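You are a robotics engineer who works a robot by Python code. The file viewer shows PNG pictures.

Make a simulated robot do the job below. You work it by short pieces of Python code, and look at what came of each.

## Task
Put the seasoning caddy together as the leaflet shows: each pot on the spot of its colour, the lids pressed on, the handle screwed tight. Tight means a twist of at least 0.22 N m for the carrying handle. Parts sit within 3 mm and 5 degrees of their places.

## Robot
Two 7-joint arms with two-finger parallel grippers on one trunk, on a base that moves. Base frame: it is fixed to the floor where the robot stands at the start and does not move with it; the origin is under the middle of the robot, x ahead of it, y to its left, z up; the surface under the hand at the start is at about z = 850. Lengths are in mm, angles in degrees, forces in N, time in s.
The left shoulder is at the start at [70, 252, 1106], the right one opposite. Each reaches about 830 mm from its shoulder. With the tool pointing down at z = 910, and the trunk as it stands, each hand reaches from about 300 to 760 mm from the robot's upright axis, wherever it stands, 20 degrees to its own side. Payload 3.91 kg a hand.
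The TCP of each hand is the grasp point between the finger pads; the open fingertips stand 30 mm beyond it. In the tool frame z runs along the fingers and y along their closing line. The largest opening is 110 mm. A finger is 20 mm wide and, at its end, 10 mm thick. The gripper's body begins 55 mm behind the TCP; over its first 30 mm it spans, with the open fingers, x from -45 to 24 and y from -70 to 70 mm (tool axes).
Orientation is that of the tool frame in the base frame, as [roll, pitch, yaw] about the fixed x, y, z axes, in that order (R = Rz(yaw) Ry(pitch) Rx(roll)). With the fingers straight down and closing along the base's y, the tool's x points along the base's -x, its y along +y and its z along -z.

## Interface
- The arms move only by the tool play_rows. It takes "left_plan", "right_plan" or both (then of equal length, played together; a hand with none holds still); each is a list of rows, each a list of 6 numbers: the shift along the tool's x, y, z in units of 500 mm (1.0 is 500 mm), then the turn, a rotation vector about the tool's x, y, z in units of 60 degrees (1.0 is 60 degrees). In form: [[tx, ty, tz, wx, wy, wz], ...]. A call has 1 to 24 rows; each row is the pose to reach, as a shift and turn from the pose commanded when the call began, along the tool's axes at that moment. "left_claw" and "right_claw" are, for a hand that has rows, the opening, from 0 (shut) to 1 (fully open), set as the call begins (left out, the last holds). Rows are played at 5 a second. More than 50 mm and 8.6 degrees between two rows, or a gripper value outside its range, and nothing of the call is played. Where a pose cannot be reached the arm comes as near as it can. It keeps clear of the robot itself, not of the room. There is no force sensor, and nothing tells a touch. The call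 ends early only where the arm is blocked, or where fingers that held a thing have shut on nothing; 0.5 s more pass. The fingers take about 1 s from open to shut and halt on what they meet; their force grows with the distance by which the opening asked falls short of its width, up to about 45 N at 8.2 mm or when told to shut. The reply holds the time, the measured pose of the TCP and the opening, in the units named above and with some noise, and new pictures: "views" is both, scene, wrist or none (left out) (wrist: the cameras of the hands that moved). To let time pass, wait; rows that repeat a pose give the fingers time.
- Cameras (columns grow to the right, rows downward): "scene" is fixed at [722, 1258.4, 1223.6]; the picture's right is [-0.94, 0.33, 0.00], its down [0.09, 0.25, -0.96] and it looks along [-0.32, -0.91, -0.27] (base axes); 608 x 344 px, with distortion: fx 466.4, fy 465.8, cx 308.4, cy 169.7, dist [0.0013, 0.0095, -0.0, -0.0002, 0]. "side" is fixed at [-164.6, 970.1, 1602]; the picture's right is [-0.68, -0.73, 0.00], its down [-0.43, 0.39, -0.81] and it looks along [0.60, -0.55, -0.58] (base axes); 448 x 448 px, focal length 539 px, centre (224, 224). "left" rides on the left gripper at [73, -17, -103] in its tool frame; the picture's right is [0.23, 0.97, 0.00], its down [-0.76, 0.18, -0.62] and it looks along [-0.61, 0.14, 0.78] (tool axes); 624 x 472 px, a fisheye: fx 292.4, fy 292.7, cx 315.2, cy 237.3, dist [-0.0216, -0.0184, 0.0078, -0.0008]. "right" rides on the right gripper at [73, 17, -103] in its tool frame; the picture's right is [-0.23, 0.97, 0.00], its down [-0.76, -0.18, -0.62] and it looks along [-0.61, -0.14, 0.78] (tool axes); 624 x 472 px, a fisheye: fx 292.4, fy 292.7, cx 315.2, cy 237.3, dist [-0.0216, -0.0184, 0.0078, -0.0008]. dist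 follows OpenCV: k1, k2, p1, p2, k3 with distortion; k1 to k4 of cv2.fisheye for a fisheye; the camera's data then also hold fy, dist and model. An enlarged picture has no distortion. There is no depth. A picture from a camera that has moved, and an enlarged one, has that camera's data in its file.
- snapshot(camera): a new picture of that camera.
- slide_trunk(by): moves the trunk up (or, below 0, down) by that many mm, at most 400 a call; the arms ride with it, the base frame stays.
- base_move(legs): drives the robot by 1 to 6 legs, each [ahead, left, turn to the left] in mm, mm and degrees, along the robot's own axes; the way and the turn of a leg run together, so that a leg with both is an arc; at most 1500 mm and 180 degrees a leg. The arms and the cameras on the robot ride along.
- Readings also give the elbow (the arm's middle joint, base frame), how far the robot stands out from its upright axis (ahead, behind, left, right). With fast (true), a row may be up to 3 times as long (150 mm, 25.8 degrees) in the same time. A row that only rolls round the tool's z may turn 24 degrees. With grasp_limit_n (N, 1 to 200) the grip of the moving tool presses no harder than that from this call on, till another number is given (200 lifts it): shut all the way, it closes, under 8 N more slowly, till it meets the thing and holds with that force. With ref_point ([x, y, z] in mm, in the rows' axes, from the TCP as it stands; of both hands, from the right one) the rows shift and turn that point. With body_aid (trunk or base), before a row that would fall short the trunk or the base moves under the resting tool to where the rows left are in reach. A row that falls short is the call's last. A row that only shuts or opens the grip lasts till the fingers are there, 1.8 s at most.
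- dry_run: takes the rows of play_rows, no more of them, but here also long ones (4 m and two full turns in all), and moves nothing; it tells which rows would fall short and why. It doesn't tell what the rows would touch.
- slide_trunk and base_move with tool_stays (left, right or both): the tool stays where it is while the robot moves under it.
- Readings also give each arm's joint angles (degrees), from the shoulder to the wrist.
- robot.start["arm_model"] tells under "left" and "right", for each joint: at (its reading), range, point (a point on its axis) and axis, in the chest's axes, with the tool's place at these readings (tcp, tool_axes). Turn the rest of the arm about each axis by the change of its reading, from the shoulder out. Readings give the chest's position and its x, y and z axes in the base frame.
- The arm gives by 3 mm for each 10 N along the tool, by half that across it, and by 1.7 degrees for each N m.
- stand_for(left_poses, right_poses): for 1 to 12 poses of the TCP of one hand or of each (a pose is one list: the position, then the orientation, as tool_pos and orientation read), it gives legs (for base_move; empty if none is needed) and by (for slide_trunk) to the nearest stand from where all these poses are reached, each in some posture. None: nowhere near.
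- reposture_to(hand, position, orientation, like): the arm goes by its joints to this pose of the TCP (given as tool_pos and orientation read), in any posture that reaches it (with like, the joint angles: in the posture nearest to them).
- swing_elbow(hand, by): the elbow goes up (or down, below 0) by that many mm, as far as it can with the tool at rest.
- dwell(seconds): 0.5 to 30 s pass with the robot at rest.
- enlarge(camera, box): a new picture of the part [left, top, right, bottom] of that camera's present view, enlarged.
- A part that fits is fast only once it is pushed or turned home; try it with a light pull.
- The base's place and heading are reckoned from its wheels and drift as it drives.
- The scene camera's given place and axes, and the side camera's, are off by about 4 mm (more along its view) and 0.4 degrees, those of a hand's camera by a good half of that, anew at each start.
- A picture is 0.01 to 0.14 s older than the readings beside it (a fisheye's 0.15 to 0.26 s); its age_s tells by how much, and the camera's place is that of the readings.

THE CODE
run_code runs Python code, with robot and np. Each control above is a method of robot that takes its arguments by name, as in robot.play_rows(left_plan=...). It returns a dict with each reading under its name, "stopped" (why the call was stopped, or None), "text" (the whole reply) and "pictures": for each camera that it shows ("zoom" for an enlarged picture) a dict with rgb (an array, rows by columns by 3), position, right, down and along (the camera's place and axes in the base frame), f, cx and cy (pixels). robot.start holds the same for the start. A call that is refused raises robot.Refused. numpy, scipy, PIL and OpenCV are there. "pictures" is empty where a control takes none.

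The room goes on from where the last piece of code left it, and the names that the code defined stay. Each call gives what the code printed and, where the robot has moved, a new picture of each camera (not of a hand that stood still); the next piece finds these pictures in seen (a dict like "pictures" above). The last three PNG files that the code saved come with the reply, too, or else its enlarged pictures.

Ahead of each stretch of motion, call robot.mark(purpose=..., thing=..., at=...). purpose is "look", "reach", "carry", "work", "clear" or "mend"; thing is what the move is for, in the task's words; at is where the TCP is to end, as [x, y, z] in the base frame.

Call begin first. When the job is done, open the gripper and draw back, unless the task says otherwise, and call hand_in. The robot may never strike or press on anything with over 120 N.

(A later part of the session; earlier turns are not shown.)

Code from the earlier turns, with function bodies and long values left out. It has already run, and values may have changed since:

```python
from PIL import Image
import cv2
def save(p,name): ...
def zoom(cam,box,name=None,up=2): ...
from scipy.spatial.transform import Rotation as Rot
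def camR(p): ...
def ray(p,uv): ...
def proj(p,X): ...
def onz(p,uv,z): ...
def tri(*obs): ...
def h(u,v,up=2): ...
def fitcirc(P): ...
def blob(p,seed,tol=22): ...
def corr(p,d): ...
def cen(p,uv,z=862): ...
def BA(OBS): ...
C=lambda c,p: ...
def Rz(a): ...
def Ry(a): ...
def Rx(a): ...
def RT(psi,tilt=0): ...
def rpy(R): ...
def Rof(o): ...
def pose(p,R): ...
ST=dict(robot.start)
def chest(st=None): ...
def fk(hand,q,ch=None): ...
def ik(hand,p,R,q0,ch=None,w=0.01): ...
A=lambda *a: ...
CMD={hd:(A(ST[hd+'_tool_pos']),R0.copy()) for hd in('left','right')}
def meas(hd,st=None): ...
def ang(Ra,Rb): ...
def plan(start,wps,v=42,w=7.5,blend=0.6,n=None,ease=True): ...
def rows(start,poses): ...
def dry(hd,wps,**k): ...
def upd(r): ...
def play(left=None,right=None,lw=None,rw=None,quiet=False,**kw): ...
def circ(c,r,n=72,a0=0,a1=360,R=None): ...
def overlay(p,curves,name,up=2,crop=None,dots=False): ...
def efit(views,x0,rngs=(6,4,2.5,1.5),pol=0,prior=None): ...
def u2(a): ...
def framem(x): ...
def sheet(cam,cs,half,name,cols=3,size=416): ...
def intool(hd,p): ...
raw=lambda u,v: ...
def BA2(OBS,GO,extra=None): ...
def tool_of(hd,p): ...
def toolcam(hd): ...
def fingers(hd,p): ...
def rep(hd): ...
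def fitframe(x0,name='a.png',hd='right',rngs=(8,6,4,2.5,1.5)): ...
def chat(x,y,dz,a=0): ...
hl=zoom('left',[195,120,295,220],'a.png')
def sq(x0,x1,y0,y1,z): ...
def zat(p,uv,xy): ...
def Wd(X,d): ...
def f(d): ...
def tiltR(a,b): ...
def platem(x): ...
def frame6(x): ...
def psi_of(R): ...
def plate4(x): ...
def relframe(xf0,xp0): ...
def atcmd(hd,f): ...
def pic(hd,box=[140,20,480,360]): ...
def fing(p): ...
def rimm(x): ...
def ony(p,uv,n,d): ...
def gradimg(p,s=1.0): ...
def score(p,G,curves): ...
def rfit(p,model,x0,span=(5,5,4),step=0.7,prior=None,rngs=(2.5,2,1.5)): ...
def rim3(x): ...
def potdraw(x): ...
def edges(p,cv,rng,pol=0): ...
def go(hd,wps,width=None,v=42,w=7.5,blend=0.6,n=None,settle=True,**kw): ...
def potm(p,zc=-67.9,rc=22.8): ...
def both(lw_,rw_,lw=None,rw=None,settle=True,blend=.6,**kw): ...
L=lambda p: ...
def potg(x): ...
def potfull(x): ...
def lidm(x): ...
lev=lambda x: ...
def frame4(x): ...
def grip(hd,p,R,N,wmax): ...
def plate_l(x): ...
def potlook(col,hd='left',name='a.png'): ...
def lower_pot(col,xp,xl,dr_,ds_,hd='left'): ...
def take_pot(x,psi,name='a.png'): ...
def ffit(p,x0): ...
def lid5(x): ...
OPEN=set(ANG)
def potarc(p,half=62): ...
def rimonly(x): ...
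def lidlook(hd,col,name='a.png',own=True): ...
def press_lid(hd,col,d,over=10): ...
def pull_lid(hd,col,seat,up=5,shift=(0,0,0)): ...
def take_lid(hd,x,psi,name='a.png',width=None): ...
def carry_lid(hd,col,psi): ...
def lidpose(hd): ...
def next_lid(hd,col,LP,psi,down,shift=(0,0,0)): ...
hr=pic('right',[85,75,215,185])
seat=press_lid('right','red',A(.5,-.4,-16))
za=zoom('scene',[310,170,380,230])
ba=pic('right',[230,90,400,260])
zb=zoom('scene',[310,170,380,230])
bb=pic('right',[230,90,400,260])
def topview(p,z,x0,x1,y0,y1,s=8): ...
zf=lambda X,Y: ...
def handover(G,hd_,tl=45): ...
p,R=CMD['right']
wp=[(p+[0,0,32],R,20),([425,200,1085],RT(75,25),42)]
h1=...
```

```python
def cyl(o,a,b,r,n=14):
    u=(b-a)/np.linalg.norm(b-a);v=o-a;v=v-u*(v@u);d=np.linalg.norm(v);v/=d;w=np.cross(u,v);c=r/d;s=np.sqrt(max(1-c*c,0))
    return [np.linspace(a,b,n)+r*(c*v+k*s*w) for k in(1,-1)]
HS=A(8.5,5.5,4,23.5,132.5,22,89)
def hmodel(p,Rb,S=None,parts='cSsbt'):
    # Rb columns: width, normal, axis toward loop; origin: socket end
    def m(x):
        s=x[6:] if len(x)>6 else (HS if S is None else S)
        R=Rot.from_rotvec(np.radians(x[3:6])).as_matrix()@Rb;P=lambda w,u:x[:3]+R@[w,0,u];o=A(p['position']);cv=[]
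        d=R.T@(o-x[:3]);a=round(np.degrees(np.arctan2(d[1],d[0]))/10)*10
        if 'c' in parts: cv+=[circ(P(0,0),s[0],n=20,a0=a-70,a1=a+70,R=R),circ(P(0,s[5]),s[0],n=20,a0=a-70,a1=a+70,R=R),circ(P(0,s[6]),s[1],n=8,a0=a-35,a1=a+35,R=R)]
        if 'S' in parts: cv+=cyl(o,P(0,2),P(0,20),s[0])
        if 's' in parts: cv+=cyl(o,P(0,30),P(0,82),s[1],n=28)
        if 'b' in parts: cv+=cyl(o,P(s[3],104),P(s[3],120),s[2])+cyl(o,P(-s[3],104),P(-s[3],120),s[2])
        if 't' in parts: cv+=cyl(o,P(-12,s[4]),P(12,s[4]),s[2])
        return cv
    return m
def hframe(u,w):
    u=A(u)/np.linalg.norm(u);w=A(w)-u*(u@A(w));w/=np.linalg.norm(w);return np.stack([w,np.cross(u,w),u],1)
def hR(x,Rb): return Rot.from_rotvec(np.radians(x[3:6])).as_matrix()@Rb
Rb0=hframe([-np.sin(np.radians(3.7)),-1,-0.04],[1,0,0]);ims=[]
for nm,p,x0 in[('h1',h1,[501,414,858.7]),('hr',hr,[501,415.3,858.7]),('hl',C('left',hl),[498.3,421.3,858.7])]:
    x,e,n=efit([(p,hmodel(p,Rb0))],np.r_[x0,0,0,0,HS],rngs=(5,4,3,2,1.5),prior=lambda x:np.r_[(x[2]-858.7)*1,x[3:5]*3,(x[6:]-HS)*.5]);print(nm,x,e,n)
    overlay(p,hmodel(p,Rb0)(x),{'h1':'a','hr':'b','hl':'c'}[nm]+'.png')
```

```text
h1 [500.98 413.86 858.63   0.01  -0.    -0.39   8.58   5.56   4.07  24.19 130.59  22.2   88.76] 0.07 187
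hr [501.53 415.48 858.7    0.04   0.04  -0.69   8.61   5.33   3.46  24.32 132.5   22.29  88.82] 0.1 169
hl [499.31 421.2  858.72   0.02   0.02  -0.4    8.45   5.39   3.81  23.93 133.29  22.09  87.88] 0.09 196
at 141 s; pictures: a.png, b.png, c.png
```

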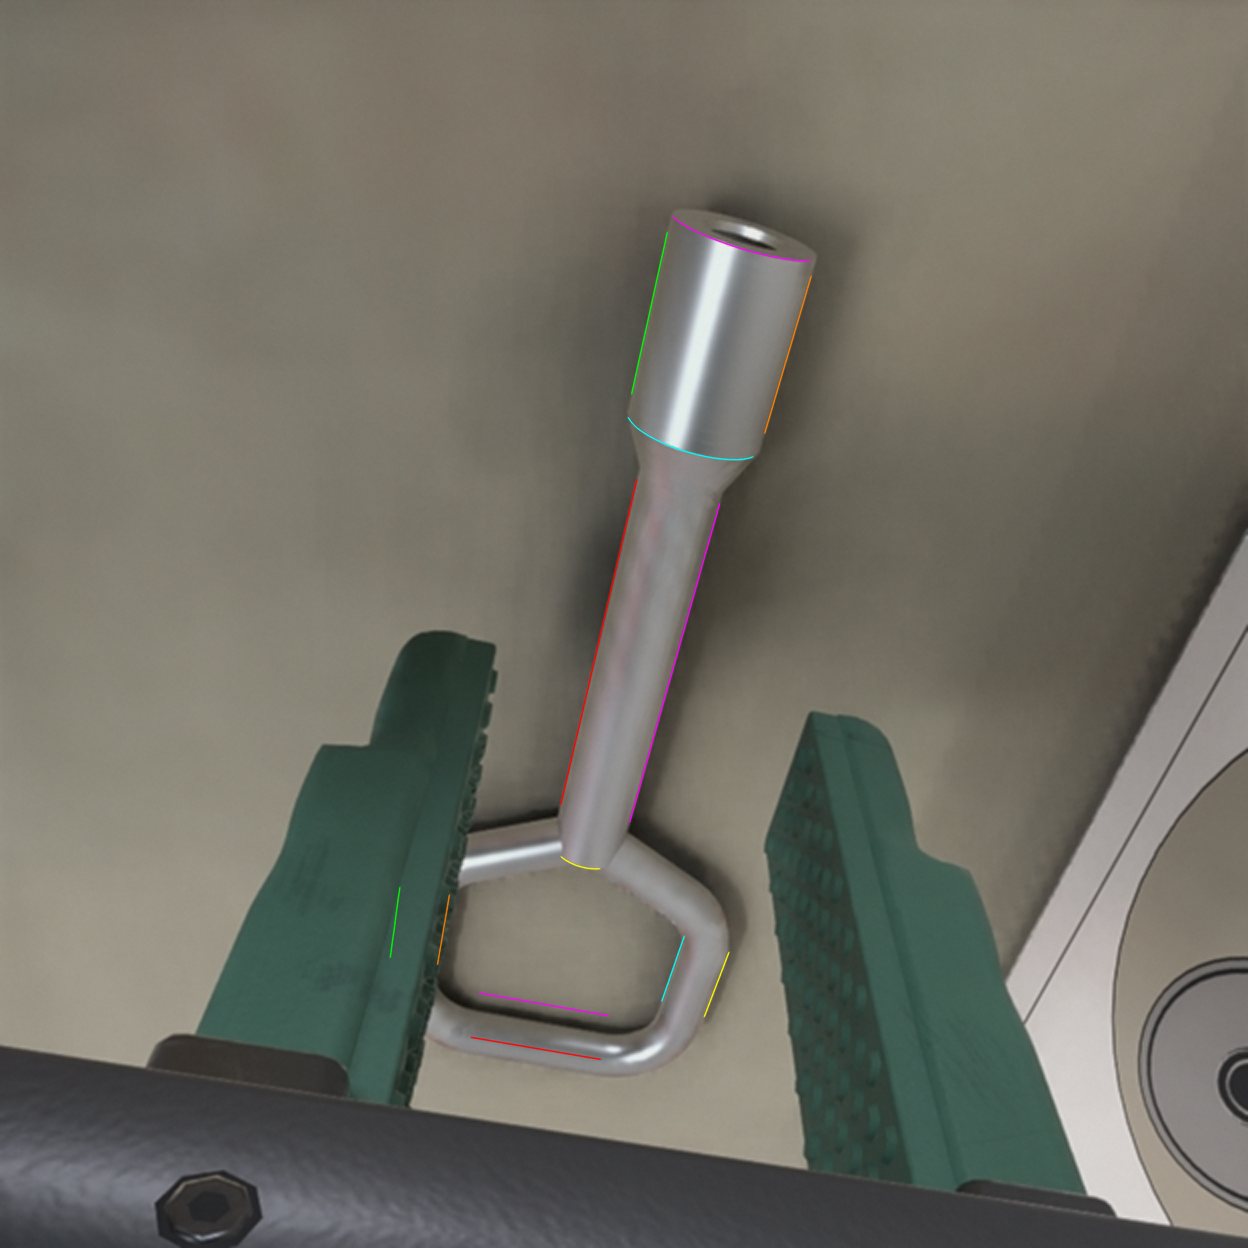

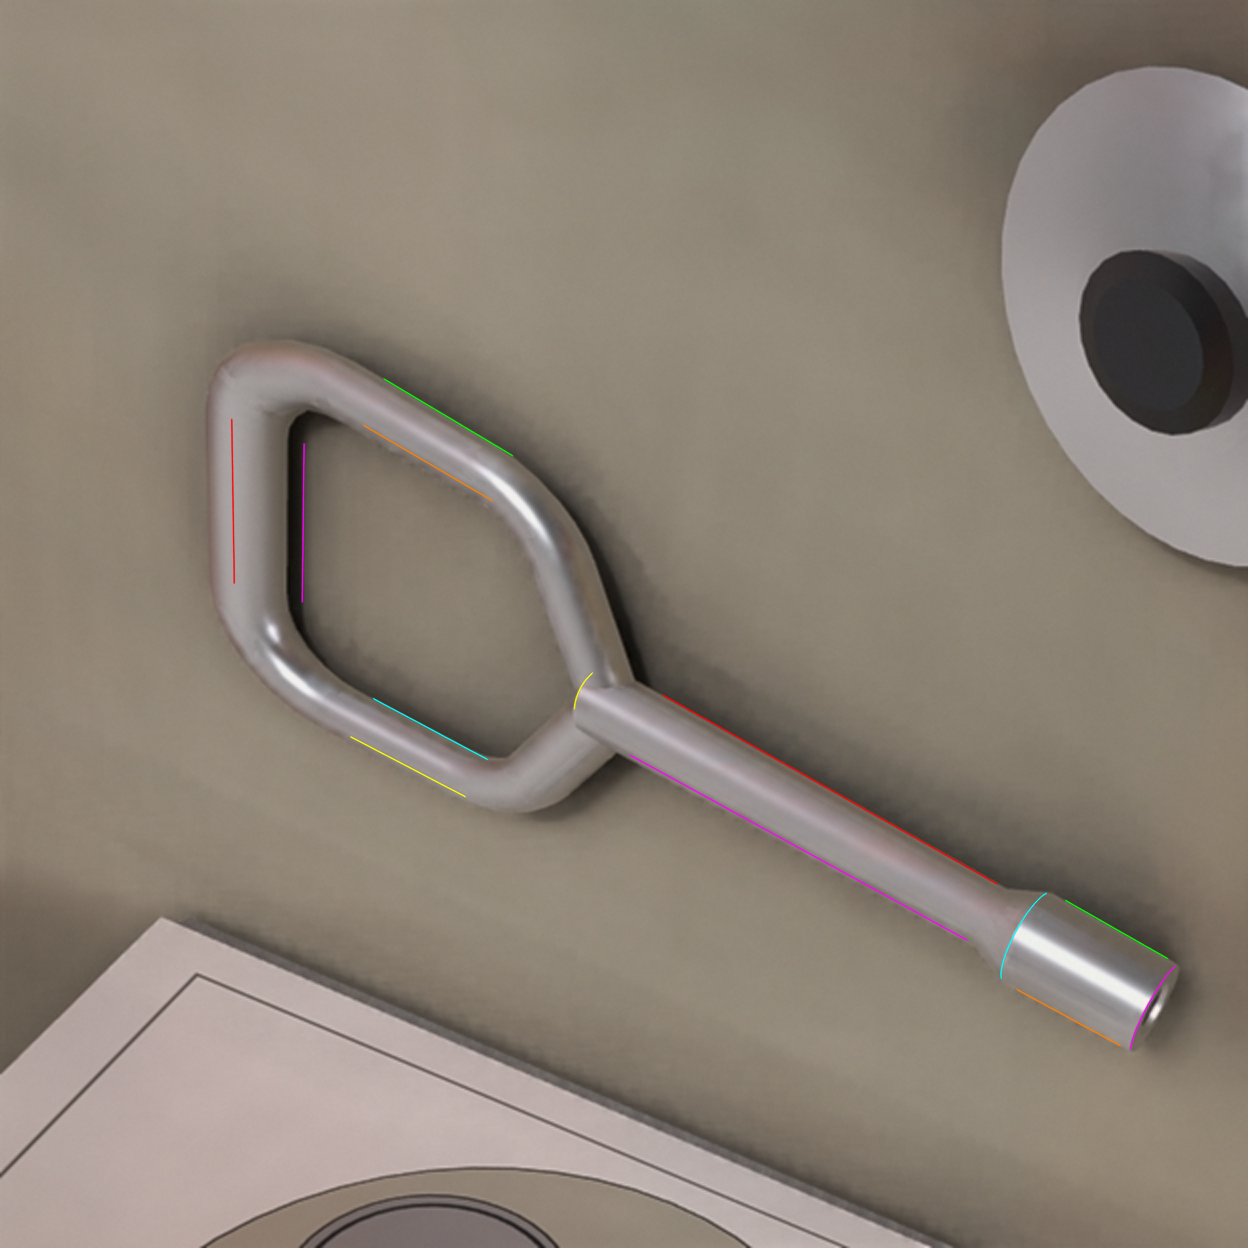

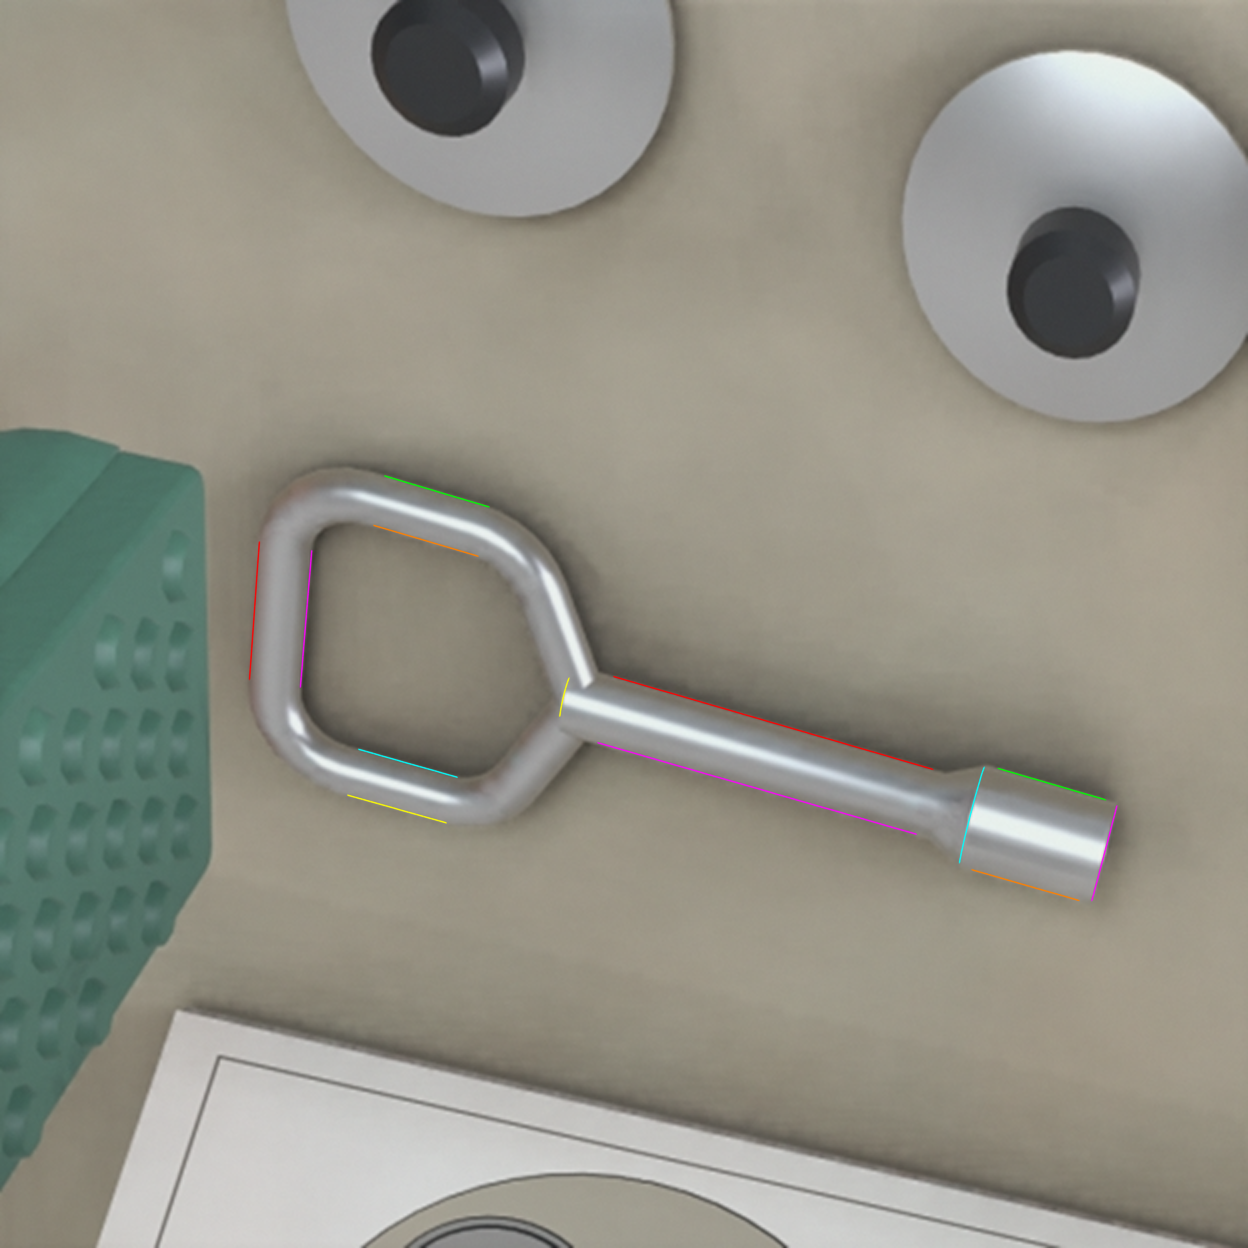

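```python
HS=A(8.5,5.47,3.95,24,134,22,88)
Rh=RT(-94.1);g=A(497.0,359.2,882.3)
robot.mark(purpose="reach",thing="carrying handle",at=L(g))
go('left',[(g+[0,0,15],Rh,14),(g,Rh,10)],blend=.4)
h2=pic('left',[190,50,440,300]);x,e,n,s=rfit(h2,hmodel(h2,Rb0),[501,414,859.5,0,0,-.4],span=(3,3,2),prior=lambda x:x[3:5]*2);t,R=h2['tool']
Rhd=hR(x,Rb0);print(x,e,n,s,'shaft in tool',R.T@(x[:3]+55*Rhd[:,2]-t));overlay(h2,hmodel(h2,Rb0)(x)+fing(h2),'a.png')
c=R.T@(x[:3]+55*Rhd[:,2]-t)
if e<0.3 and abs(c[1])<2.5 and 22<c[2]<26.5:
    grip('left',g+R@[0,c[1],0],Rh,45,11.2)
    h2=pic('left',[190,50,440,300]);x,e,n,s=rfit(h2,hmodel(h2,Rb0),x,span=(2,2,2),prior=lambda x:x[3:5]*2);t,R=h2['tool']
    HL=(R.T@(x[:3]-t),R.T@hR(x,Rb0));print(x,e,n,s,HL)
    if 8<ST['left_width']<11.5:
        Rl=RT(-94,50);pl=A(475,520,1075)
        u=Rl@HL[1][:,2];w=Rl@HL[1][:,0];sock=pl+Rl@HL[0]
        def toolfor(u,w,yref):
            y=w*np.sign(w@yref);return np.stack([np.cross(y,-u),y,-u],1)
        Rr=toolfor(u,w,RT(86)[:,1]);pr=sock+130*u;print(sock,pr,rpy(Rr))
        robot.mark(purpose="carry",thing="carrying handle",at=L(pl))
        p,R=CMD['left']
        both([(p+[0,0,55],R,26),(p+[0,50,160],RT(-94,18),40),(pl,Rl,36)],[(CMD['right'][0]+[10,15,40],RT(80,32),12),(pr+62*u,Rr,30)],rw=82)
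        h3=pic('right',[190,50,440,300]);Rb1=Rl@HL[1]
        x,e,n,s=rfit(h3,hmodel(h3,Rb1),np.r_[sock,0,0,0],span=(4,4,2),prior=lambda x:x[3:6]*1);print(x,x[:3]-sock,e,n,s)
        overlay(h3,hmodel(h3,Rb1)(x)+fing(h3),'a.png')
        zs=zoom('scene',[230,60,380,170]);overlay(C('scene',zs),hmodel(C('scene',zs),Rb1)(x),'b.png')
```

```text
left read [496.8 359.  881.9] err [-0.2 -0.2 -0.4] [ 0.1  -0.01  0.3 ] | cam err [-0.87 -0.01 -1.39] [-0.08 -0.03  0.32]
   w 36.3 q [ 85. -10. -93.  61.  74. -81. -21.] elbow [ 379.  639. 1126.] t 142.1
[500.   416.22 861.03   1.6   -0.55  -0.11] 0.26 135 3.11 shaft in tool [ 2.22 -0.78 25.03]
left read [496.9 359.  882. ] err [ 0.68 -0.25 -0.3 ] [ 0.1  -0.01  0.3 ] | cam err [-0.09 -0.06 -1.39] [-0.08 -0.03  0.33]
   w 13.5 q [ 85. -10. -93.  61.  74. -81. -21.] elbow [ 379.  639. 1126.] t 143.4
[499.95 414.99 860.74   1.98  -1.19  -0.35] 0.26 140 2.87 (array([55.86,  0.03, 21.57]), array([[-0.  , -0.08, -1.  ],
       [ 1.  , -0.02, -0.  ],
       [-0.02, -1.  ,  0.08]]))
at 143 s; pictures: scene, left, side, a.png
```

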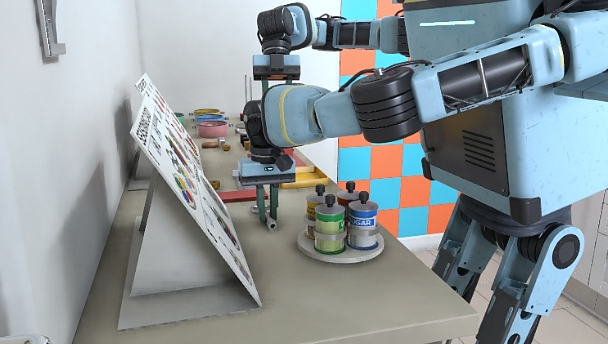

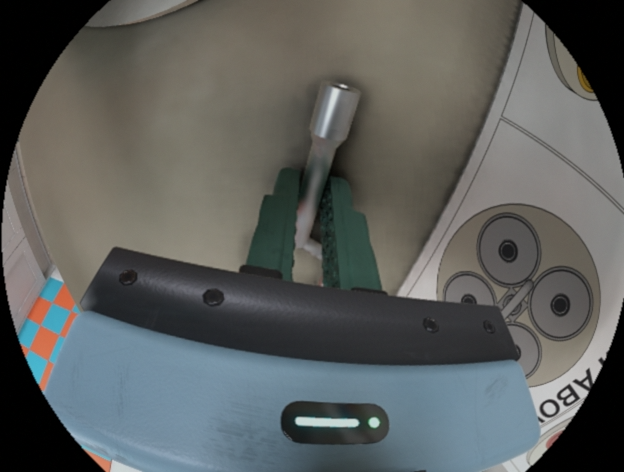

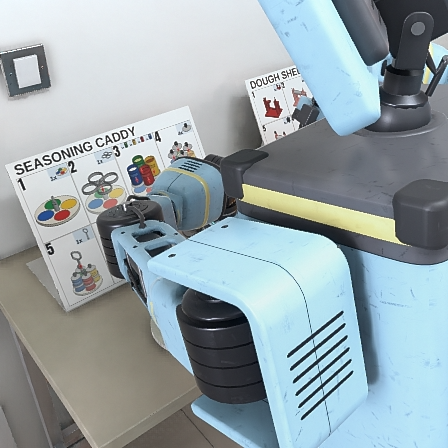

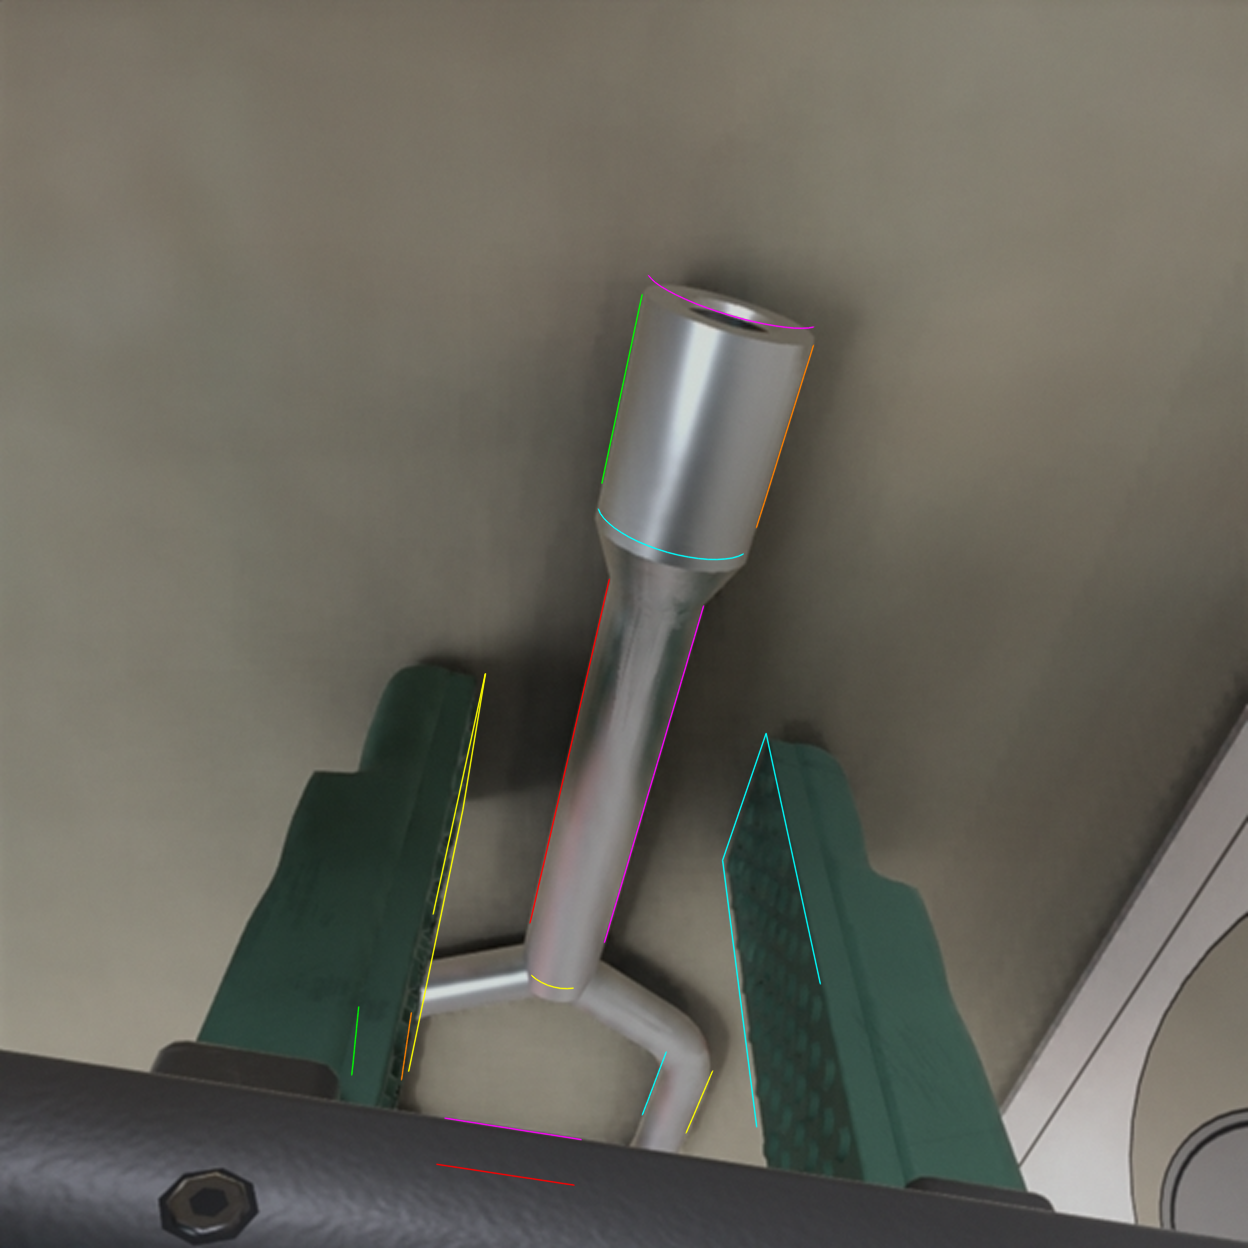

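```python
h2=pic('left',[220,65,410,265]);t,R=h2['tool']
x,e,n=efit([(h2,hmodel(h2,Rb0,parts='cSs'))],[500,414,859.6,0,0,-.4],rngs=(6,4,3,2,1.5),prior=lambda x:x[3:5]*8)
HL=(R.T@(x[:3]-t),R.T@hR(x,Rb0));print(x,e,n,HL)
overlay(h2,hmodel(h2,Rb0)(x)+fing(h2),'a.png')
zoom('scene',[235,190,305,240],'b.png')
print(ST['text'])
```

```text
[500.12 414.53 859.35   0.04  -0.    -0.59] 0.15 114 (array([55.41,  0.24, 22.96]), array([[-0.01, -0.04, -1.  ],
       [ 1.  ,  0.  , -0.01],
       [ 0.  , -1.  ,  0.04]]))
clock: 143.4
left_tool_pos: [496.9, 359.0, 882.0]
left_orientation: [180.0, -0.1, 86.2]
left_width: 13.5
left_joint angles: [85.2, -10.1, -93.3, 60.8, 73.6, -81.2, -21.0]
left_elbow: [379.1, 639.4, 1125.8]
right_tool_pos: [426.8, 199.2, 1083.9]
right_orientation: [-179.9, 25.2, -104.9]
right_width: 40.6
right_joint angles: [102.0, 75.9, -83.4, 125.3, 103.5, -71.5, -27.1]
right_elbow: [184.3, -92.9, 1232.2]
left joints allow a turn about the tool's z of: [150.0, -200.0]
trunk travel left (down, up): [-486.0, 29.0]
robot x, y, heading: [46.8, 478.0, -0.1]
stands out: [506.0, 280.0, 316.0, 636.0]
chest position: [55.0, 475.1, 1236.6]
chest axes: [[0.9704, -0.0025, -0.2415], [0.0026, 1.0, 0.0], [0.2415, -0.0006, 0.9704]]
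at 143 s; pictures: a.png, b.png
```

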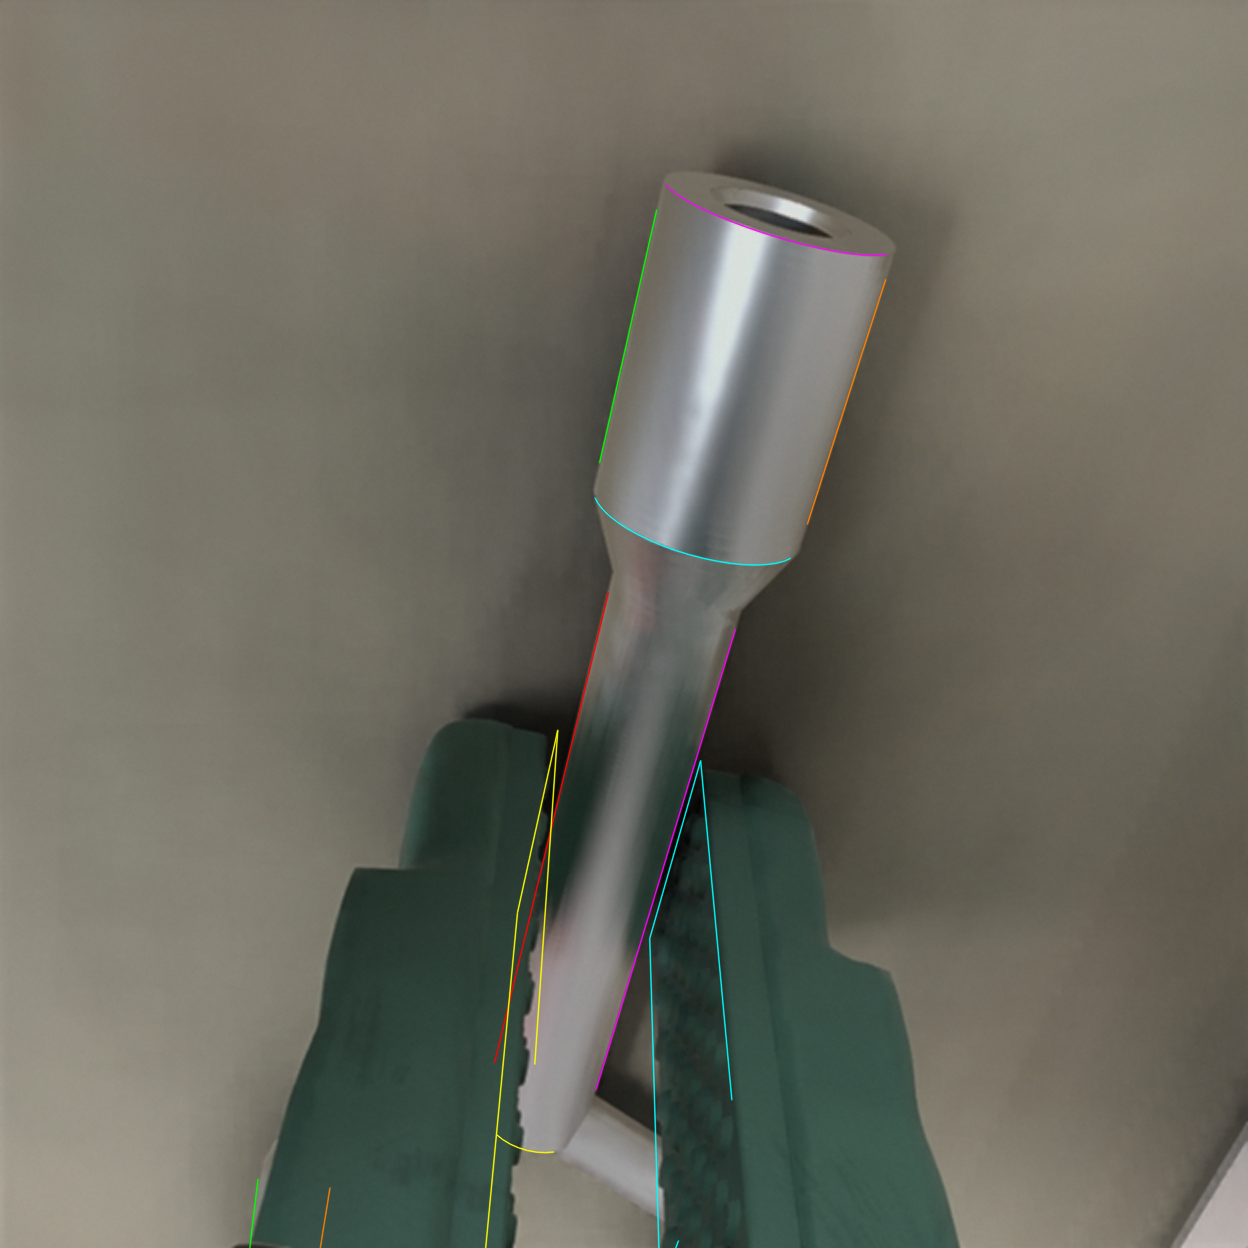

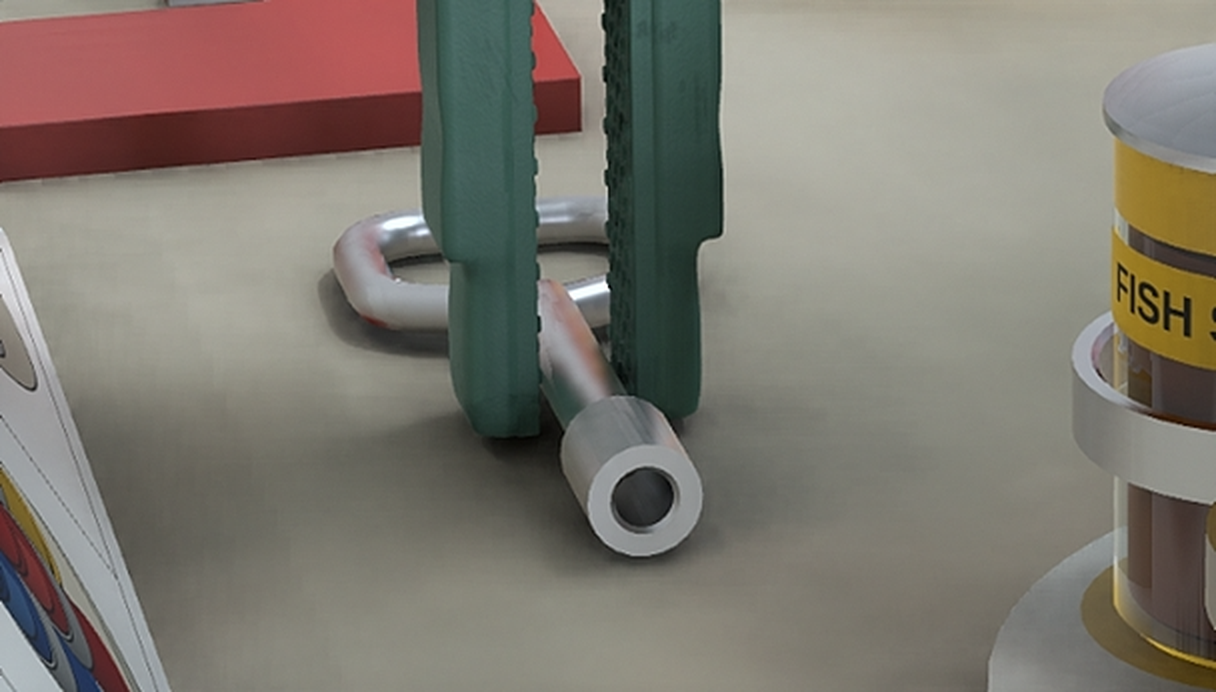

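```python
r=robot.dwell(seconds=0.5);upd(r);print(ST['left_width'])
def toolfor(u,w,yref):
    y=w*np.sign(w@yref);return np.stack([np.cross(y,-u),y,-u],1)
if 7.5<ST['left_width']<11.5:
    h2=pic('left',[220,65,410,265]);t,R=h2['tool']
    x,e,n=efit([(h2,hmodel(h2,Rb0,parts='cSs'))],x,rngs=(6,4,3,2,1.5),prior=lambda x:x[3:5]*8)
    HL=(R.T@(x[:3]-t),R.T@hR(x,Rb0));print(x,e,n,HL)
    Rl=RT(-94,50);pl=A(475,520,1075)
    u=Rl@HL[1][:,2];w=Rl@HL[1][:,0];sock=pl+Rl@HL[0]
    Rr=toolfor(u,w,RT(86)[:,1]);pr=sock+130*u;print(sock,pr,rpy(Rr))
    robot.mark(purpose="carry",thing="carrying handle",at=L(pl))
    p,R=CMD['left']
    both([(p+[0,0,55],R,26),(p+[0,50,160],RT(-94,18),40),(pl,Rl,36)],[(CMD['right'][0]+[10,15,40],RT(80,32),12),(pr+62*u,Rr,30)],rw=82)
    h3=pic('right',[190,50,440,300]);Rb1=Rl@HL[1]
    x,e,n,s=rfit(h3,hmodel(h3,Rb1),np.r_[sock,0,0,0],span=(4,4,2),prior=lambda x:x[3:6]*1);print(x,x[:3]-sock,e,n,s)
    overlay(h3,hmodel(h3,Rb1)(x)+fing(h3),'a.png')
    zs=zoom('scene',[230,60,380,170]);overlay(C('scene',zs),hmodel(C('scene',zs),Rb1)(x),'b.png')
```

```text
13.5
at 144 s; pictures: scene, side
```

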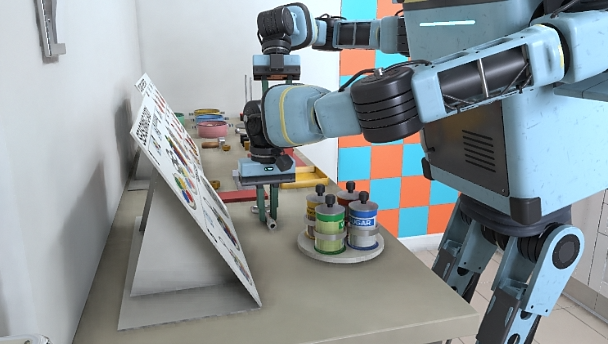

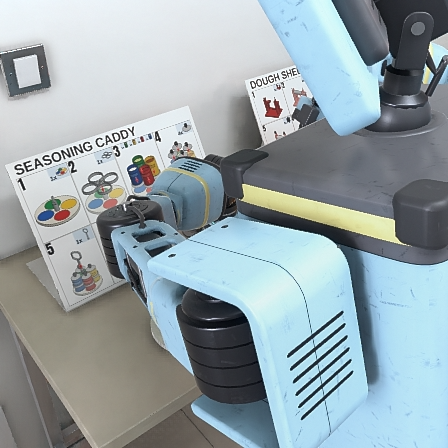

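```python
Rl=RT(-94,50);pl=A(475,520,1075)
robot.mark(purpose="carry",thing="carrying handle",at=L(pl))
p,R=CMD['left']
go('left',[(p+[0,0,22],R,14)],blend=.4,settle=False)
h2=pic('left',[220,65,410,265]);t,R=h2['tool']
x,e,n=efit([(h2,hmodel(h2,R@HL[1],parts='cSs'))],np.r_[t+R@HL[0],0,0,0],rngs=(5,4,3,2,1.5),prior=lambda x:x[3:5]*3)
print(x,e,n,R.T@(x[:3]-t));overlay(h2,hmodel(h2,R@HL[1])(x),'c.png')
if e<0.3 and n>80 and np.linalg.norm(R.T@(x[:3]-t)-HL[0])<2 and ST['left_width']>8:
    u=Rl@HL[1][:,2];w=Rl@HL[1][:,0];sock=pl+Rl@HL[0]
    Rr=toolfor(u,w,RT(86)[:,1]);pr=sock+130*u;print(sock,pr,rpy(Rr))
    p,R=CMD['left']
    both([(p+[0,0,35],R,30),(p+[0,50,140],RT(-94,18),40),(pl,Rl,36)],[(CMD['right'][0]+[10,15,40],RT(80,32),12),(pr+62*u,Rr,30)],rw=82)
    h3=pic('right',[190,50,440,300]);Rb1=Rl@HL[1]
    x,e,n,s=rfit(h3,hmodel(h3,Rb1),np.r_[sock,0,0,0],span=(4,4,2),prior=lambda x:x[3:6]*1);print(x,x[:3]-sock,e,n,s)
    overlay(h3,hmodel(h3,Rb1)(x)+fing(h3),'a.png')
    zs=zoom('scene',[230,60,380,170]);overlay(C('scene',zs),hmodel(C('scene',zs),Rb1)(x),'b.png')
```

```text
left read [495.2 358.6 904.4] err [-1.02 -0.65  0.1 ] [ 0.1  -0.01  0.3 ] | cam err [-0.9   2.03  0.86] [-0.04 -0.05  0.36]
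   w 13.5 q [ 87.  -9. -92.  64.  74. -84. -20.] elbow [ 383.  644. 1138.] t 144.9
[500.14 414.52 881.27  -0.02   0.    -0.03] 0.14 95 [55.39  0.26 23.07]
[ 476.49  537.97 1017.79] [ 469.27  450.75 1113.92] [-179.64   42.31  -94.2 ]
12 every row is in reach
left read [ 476.2  518.7 1075.1] err [ 1.2 -1.3  0.1] [-0.11 -0.12  0.15] | cam err [-0.01  0.41 -0.52] [-0.18 -0.09  0.12]
   w 13.6 q [ 75.  39. -60. 110.  99. -64. -34.] elbow [ 325.  915. 1115.] t 147.8
right read [ 465.9  408.1 1159.6] err [ 0.07 -1.06 -0.17] [-0.03 -0.17  0.14] | cam err [ 0.5  -1.8  -0.34] [ 0.04 -0.15  0.06]
   w 81.9 q [106.  46. -80. 116. 108. -58. -18.] elbow [ 324.    5. 1247.] t 147.8
[ 477.16  540.09 1017.92   -0.28   -0.37    0.06] [0.66 2.12 0.13] 0.16 186 3.39
at 148 s; pictures: scene, right, left, side, c.png, a.png, b.png
```

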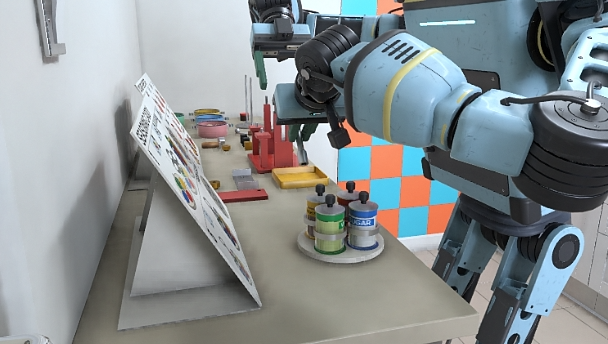

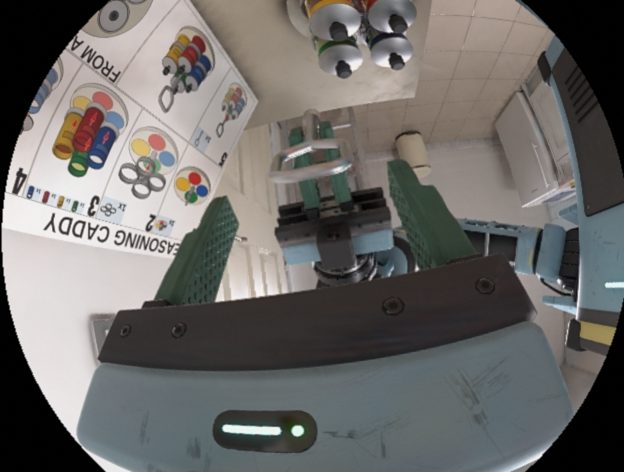

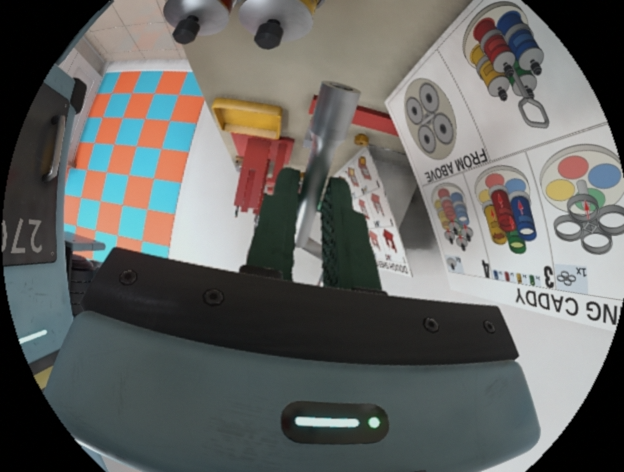

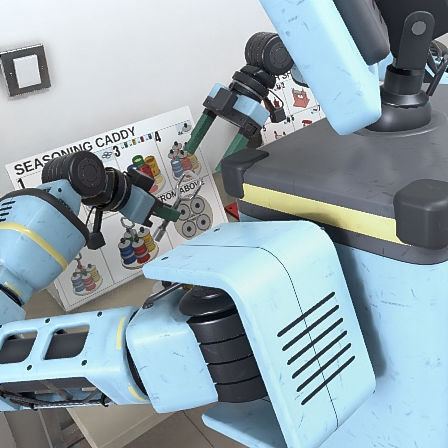

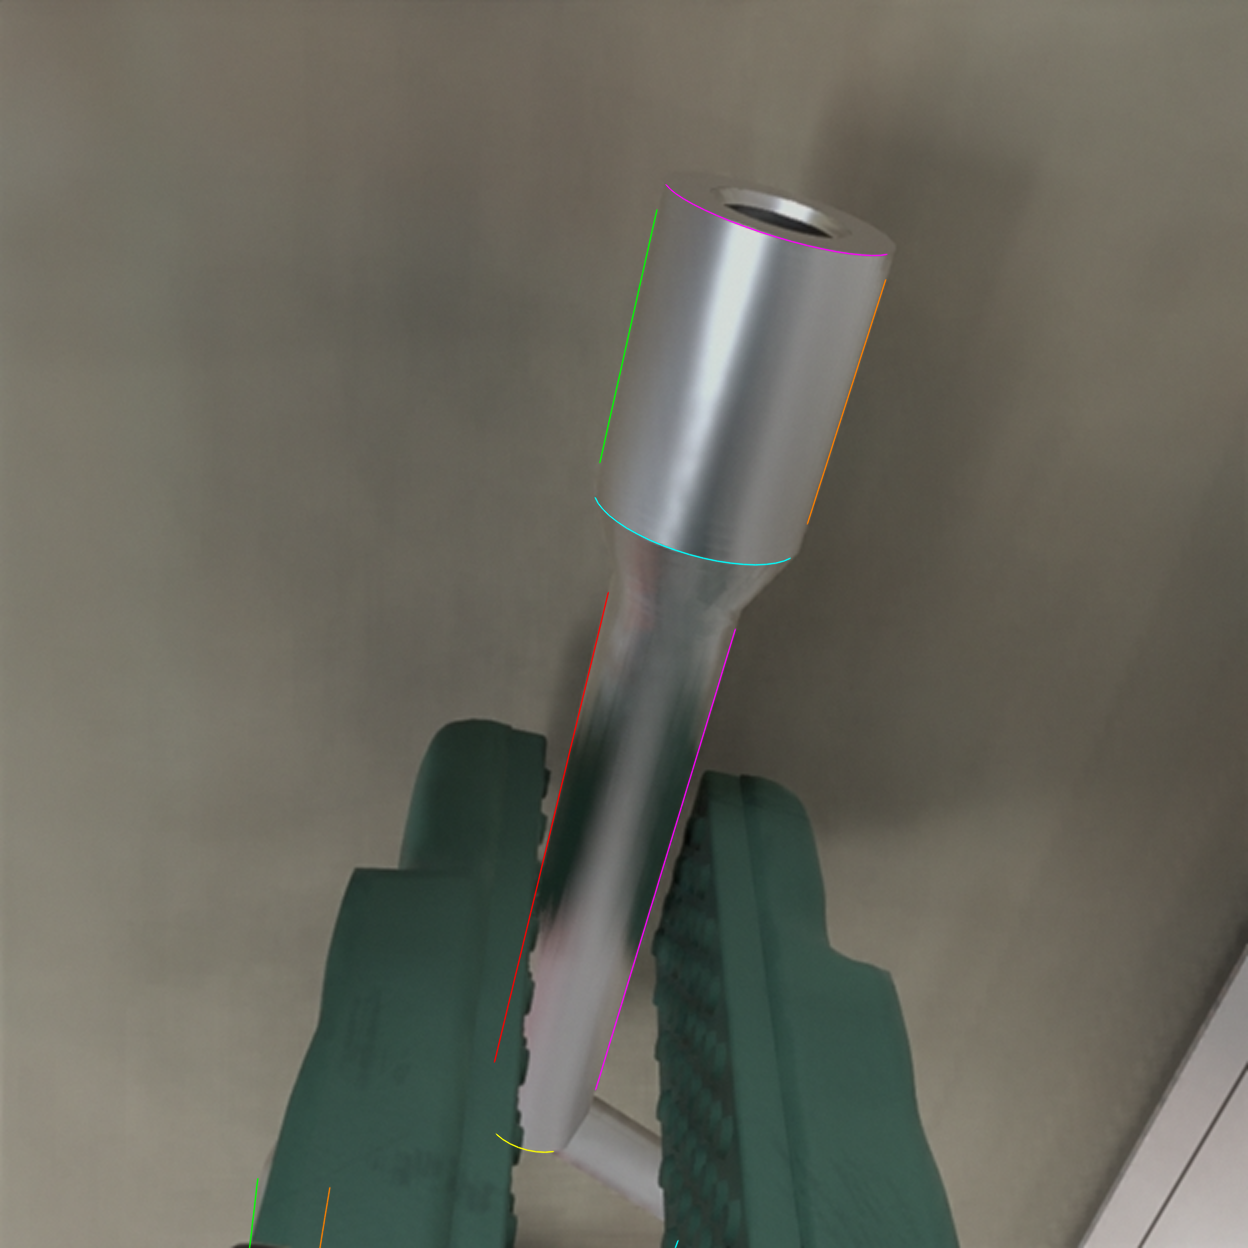

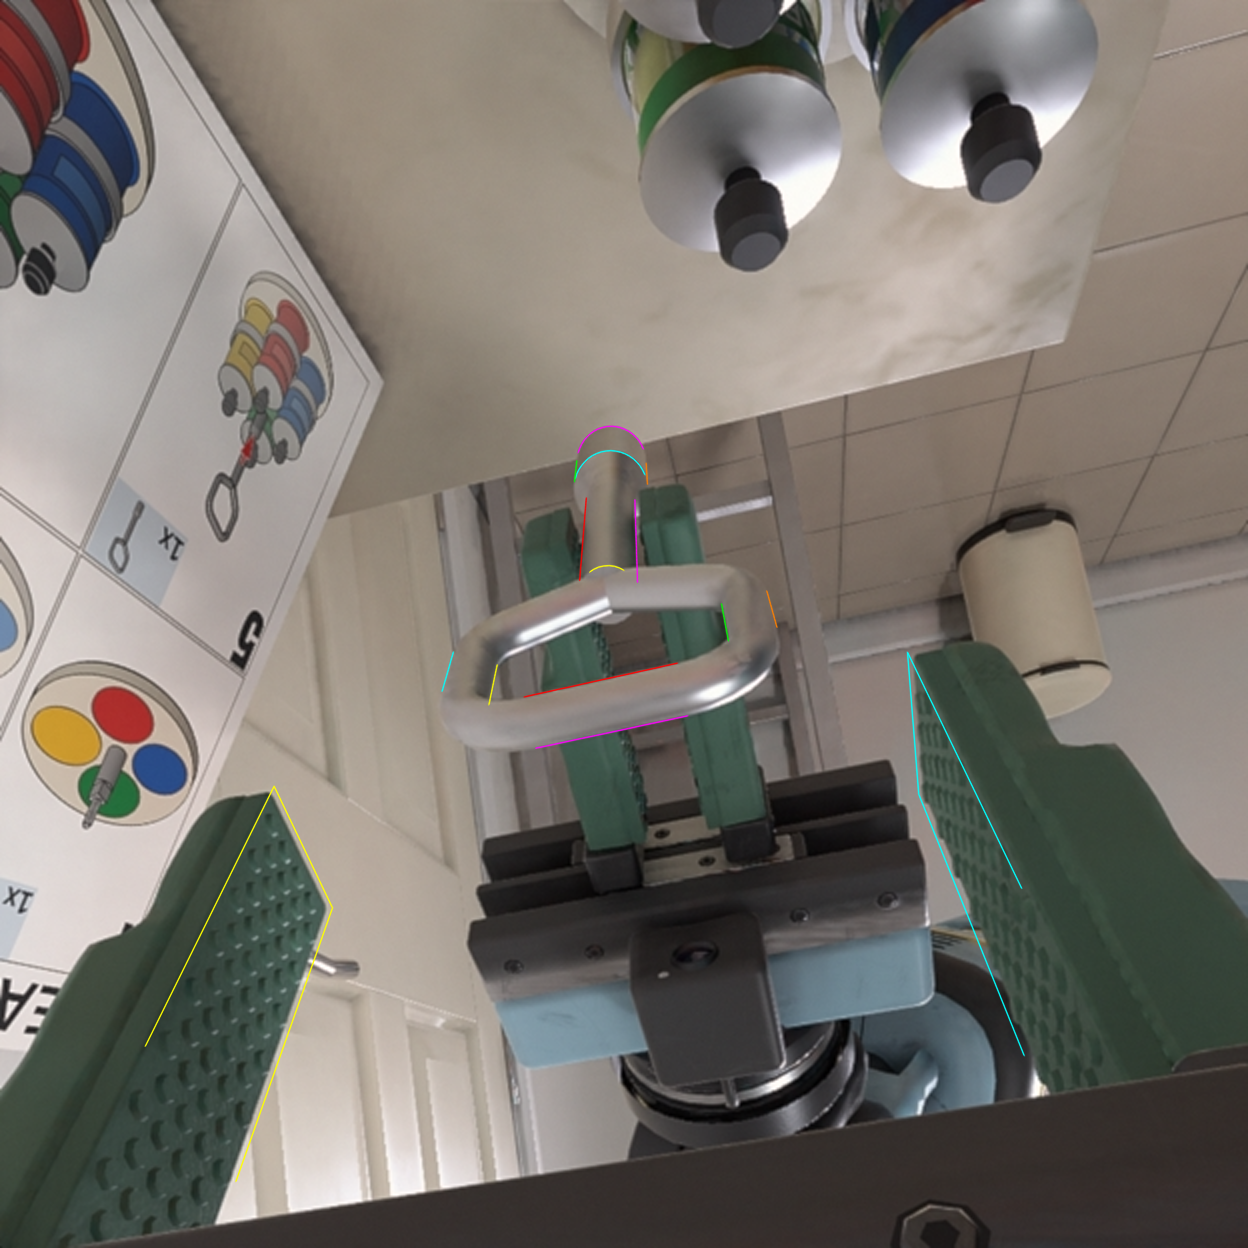

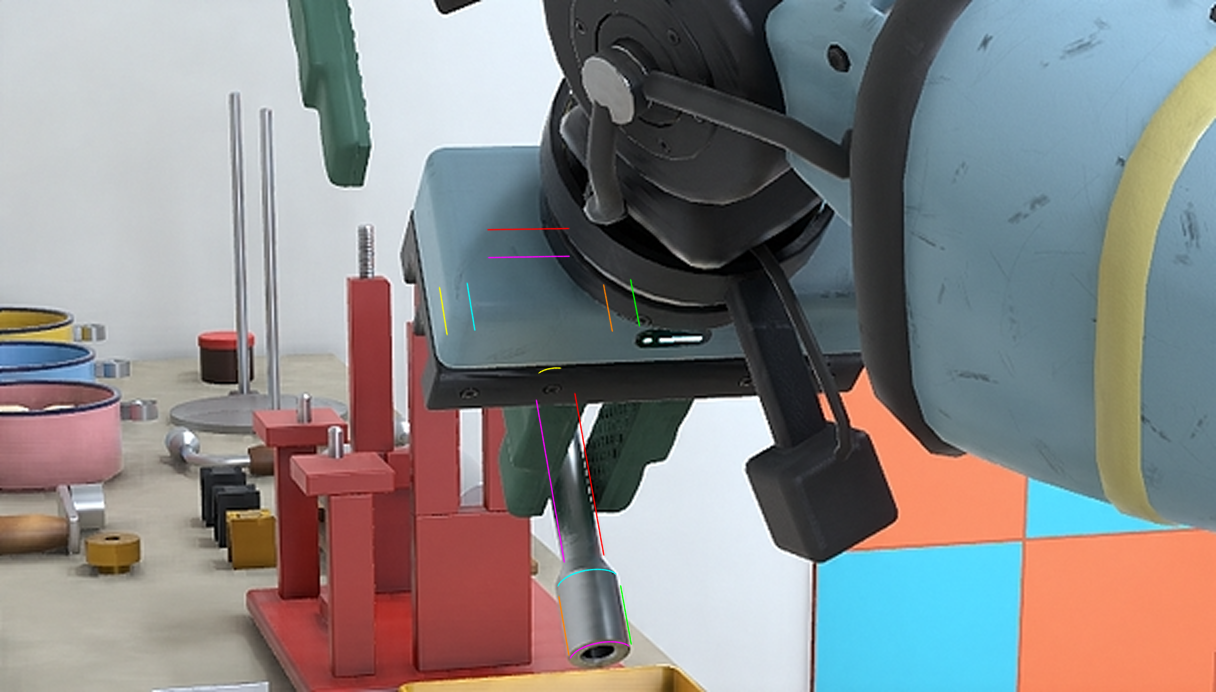

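```python
Rb1=hR(x,Rb1);sock=x[:3];u=Rb1[:,2];Rr=toolfor(u,Rb1[:,0],RT(86)[:,1]);pr=sock+128*u
robot.mark(purpose="reach",thing="carrying handle",at=L(pr))
wp=[(pr+35*u,Rr,20),(pr,Rr,16)]
def hfit(hd,x0,Rb,name='a.png',box=[220,70,400,260],w=1):
    b=pic(hd,box);x,e,n,s=rfit(b,hmodel(b,Rb),np.r_[x0,0,0,0],span=(2.5,2.5,2),step=.5,prior=lambda x:x[3:6]*w,rngs=(3,2.5,2,1.5));t,R=b['tool'];Rh_=hR(x,Rb)
    print('handle',x,e,n,s,'socket in tool',R.T@(x[:3]-t),'grip pt',R.T@(x[:3]+112*Rh_[:,2]-t),'width dir',R.T@Rh_[:,0])
    overlay(b,hmodel(b,Rb)(x)+fing(b),name);return x[:3],Rh_,e,b
if 'every row' in dry('right',wp)['text']:
    go('right',wp,width=72,blend=.45)
    sock,Rb1,e,b=hfit('right',sock,Rb1);t,R=b['tool'];c=R.T@(sock+112*Rb1[:,2]-t)
    if e<.3 and np.hypot(*c[:2])<3:
        p,Rc_=CMD['right'];grip('right',p+Rc_@[c[0],c[1],0],Rc_,45,57)
        sock,Rb1,e,b=hfit('right',sock,Rb1,'b.png')
```

```text
5 every row is in reach
right read [ 471.2  453.8 1113.3] err [ 1.69 -0.87  0.37] [ 0.12 -0.24  0.08] | cam err [ 1.41 -1.99  0.14] [ 0.14 -0.22  0.01]
   w 72.0 q [104.  39. -85. 114.  99. -53. -13.] elbow [ 352.   38. 1234.] t 149.2
handle [ 477.12  539.31 1017.81    0.25   -0.24    0.19] 0.2 202 3.51 socket in tool [  0.99   0.27 127.55] grip pt [ 1.22  0.09 15.56] width dir [-0. -1.  0.]
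right read [ 470.7  452.6 1112.5] err [ 1.34 -1.17  0.38] [ 0.22 -0.17 -0.06] | cam err [ 1.39  0.62 -0.68] [ 0.24 -0.13 -0.07]
   w 53.5 q [103.  39. -85. 114.  99. -52. -13.] elbow [ 353.   38. 1231.] t 150.2
handle [ 476.79  538.37 1018.23    0.18    0.45   -0.19] 0.17 177 3.23 socket in tool [  0.41   0.45 126.6 ] grip pt [ 0.74 -0.16 14.6 ] width dir [ 0.   -1.    0.01]
at 150 s; pictures: scene, right, side, a.png, b.png
```

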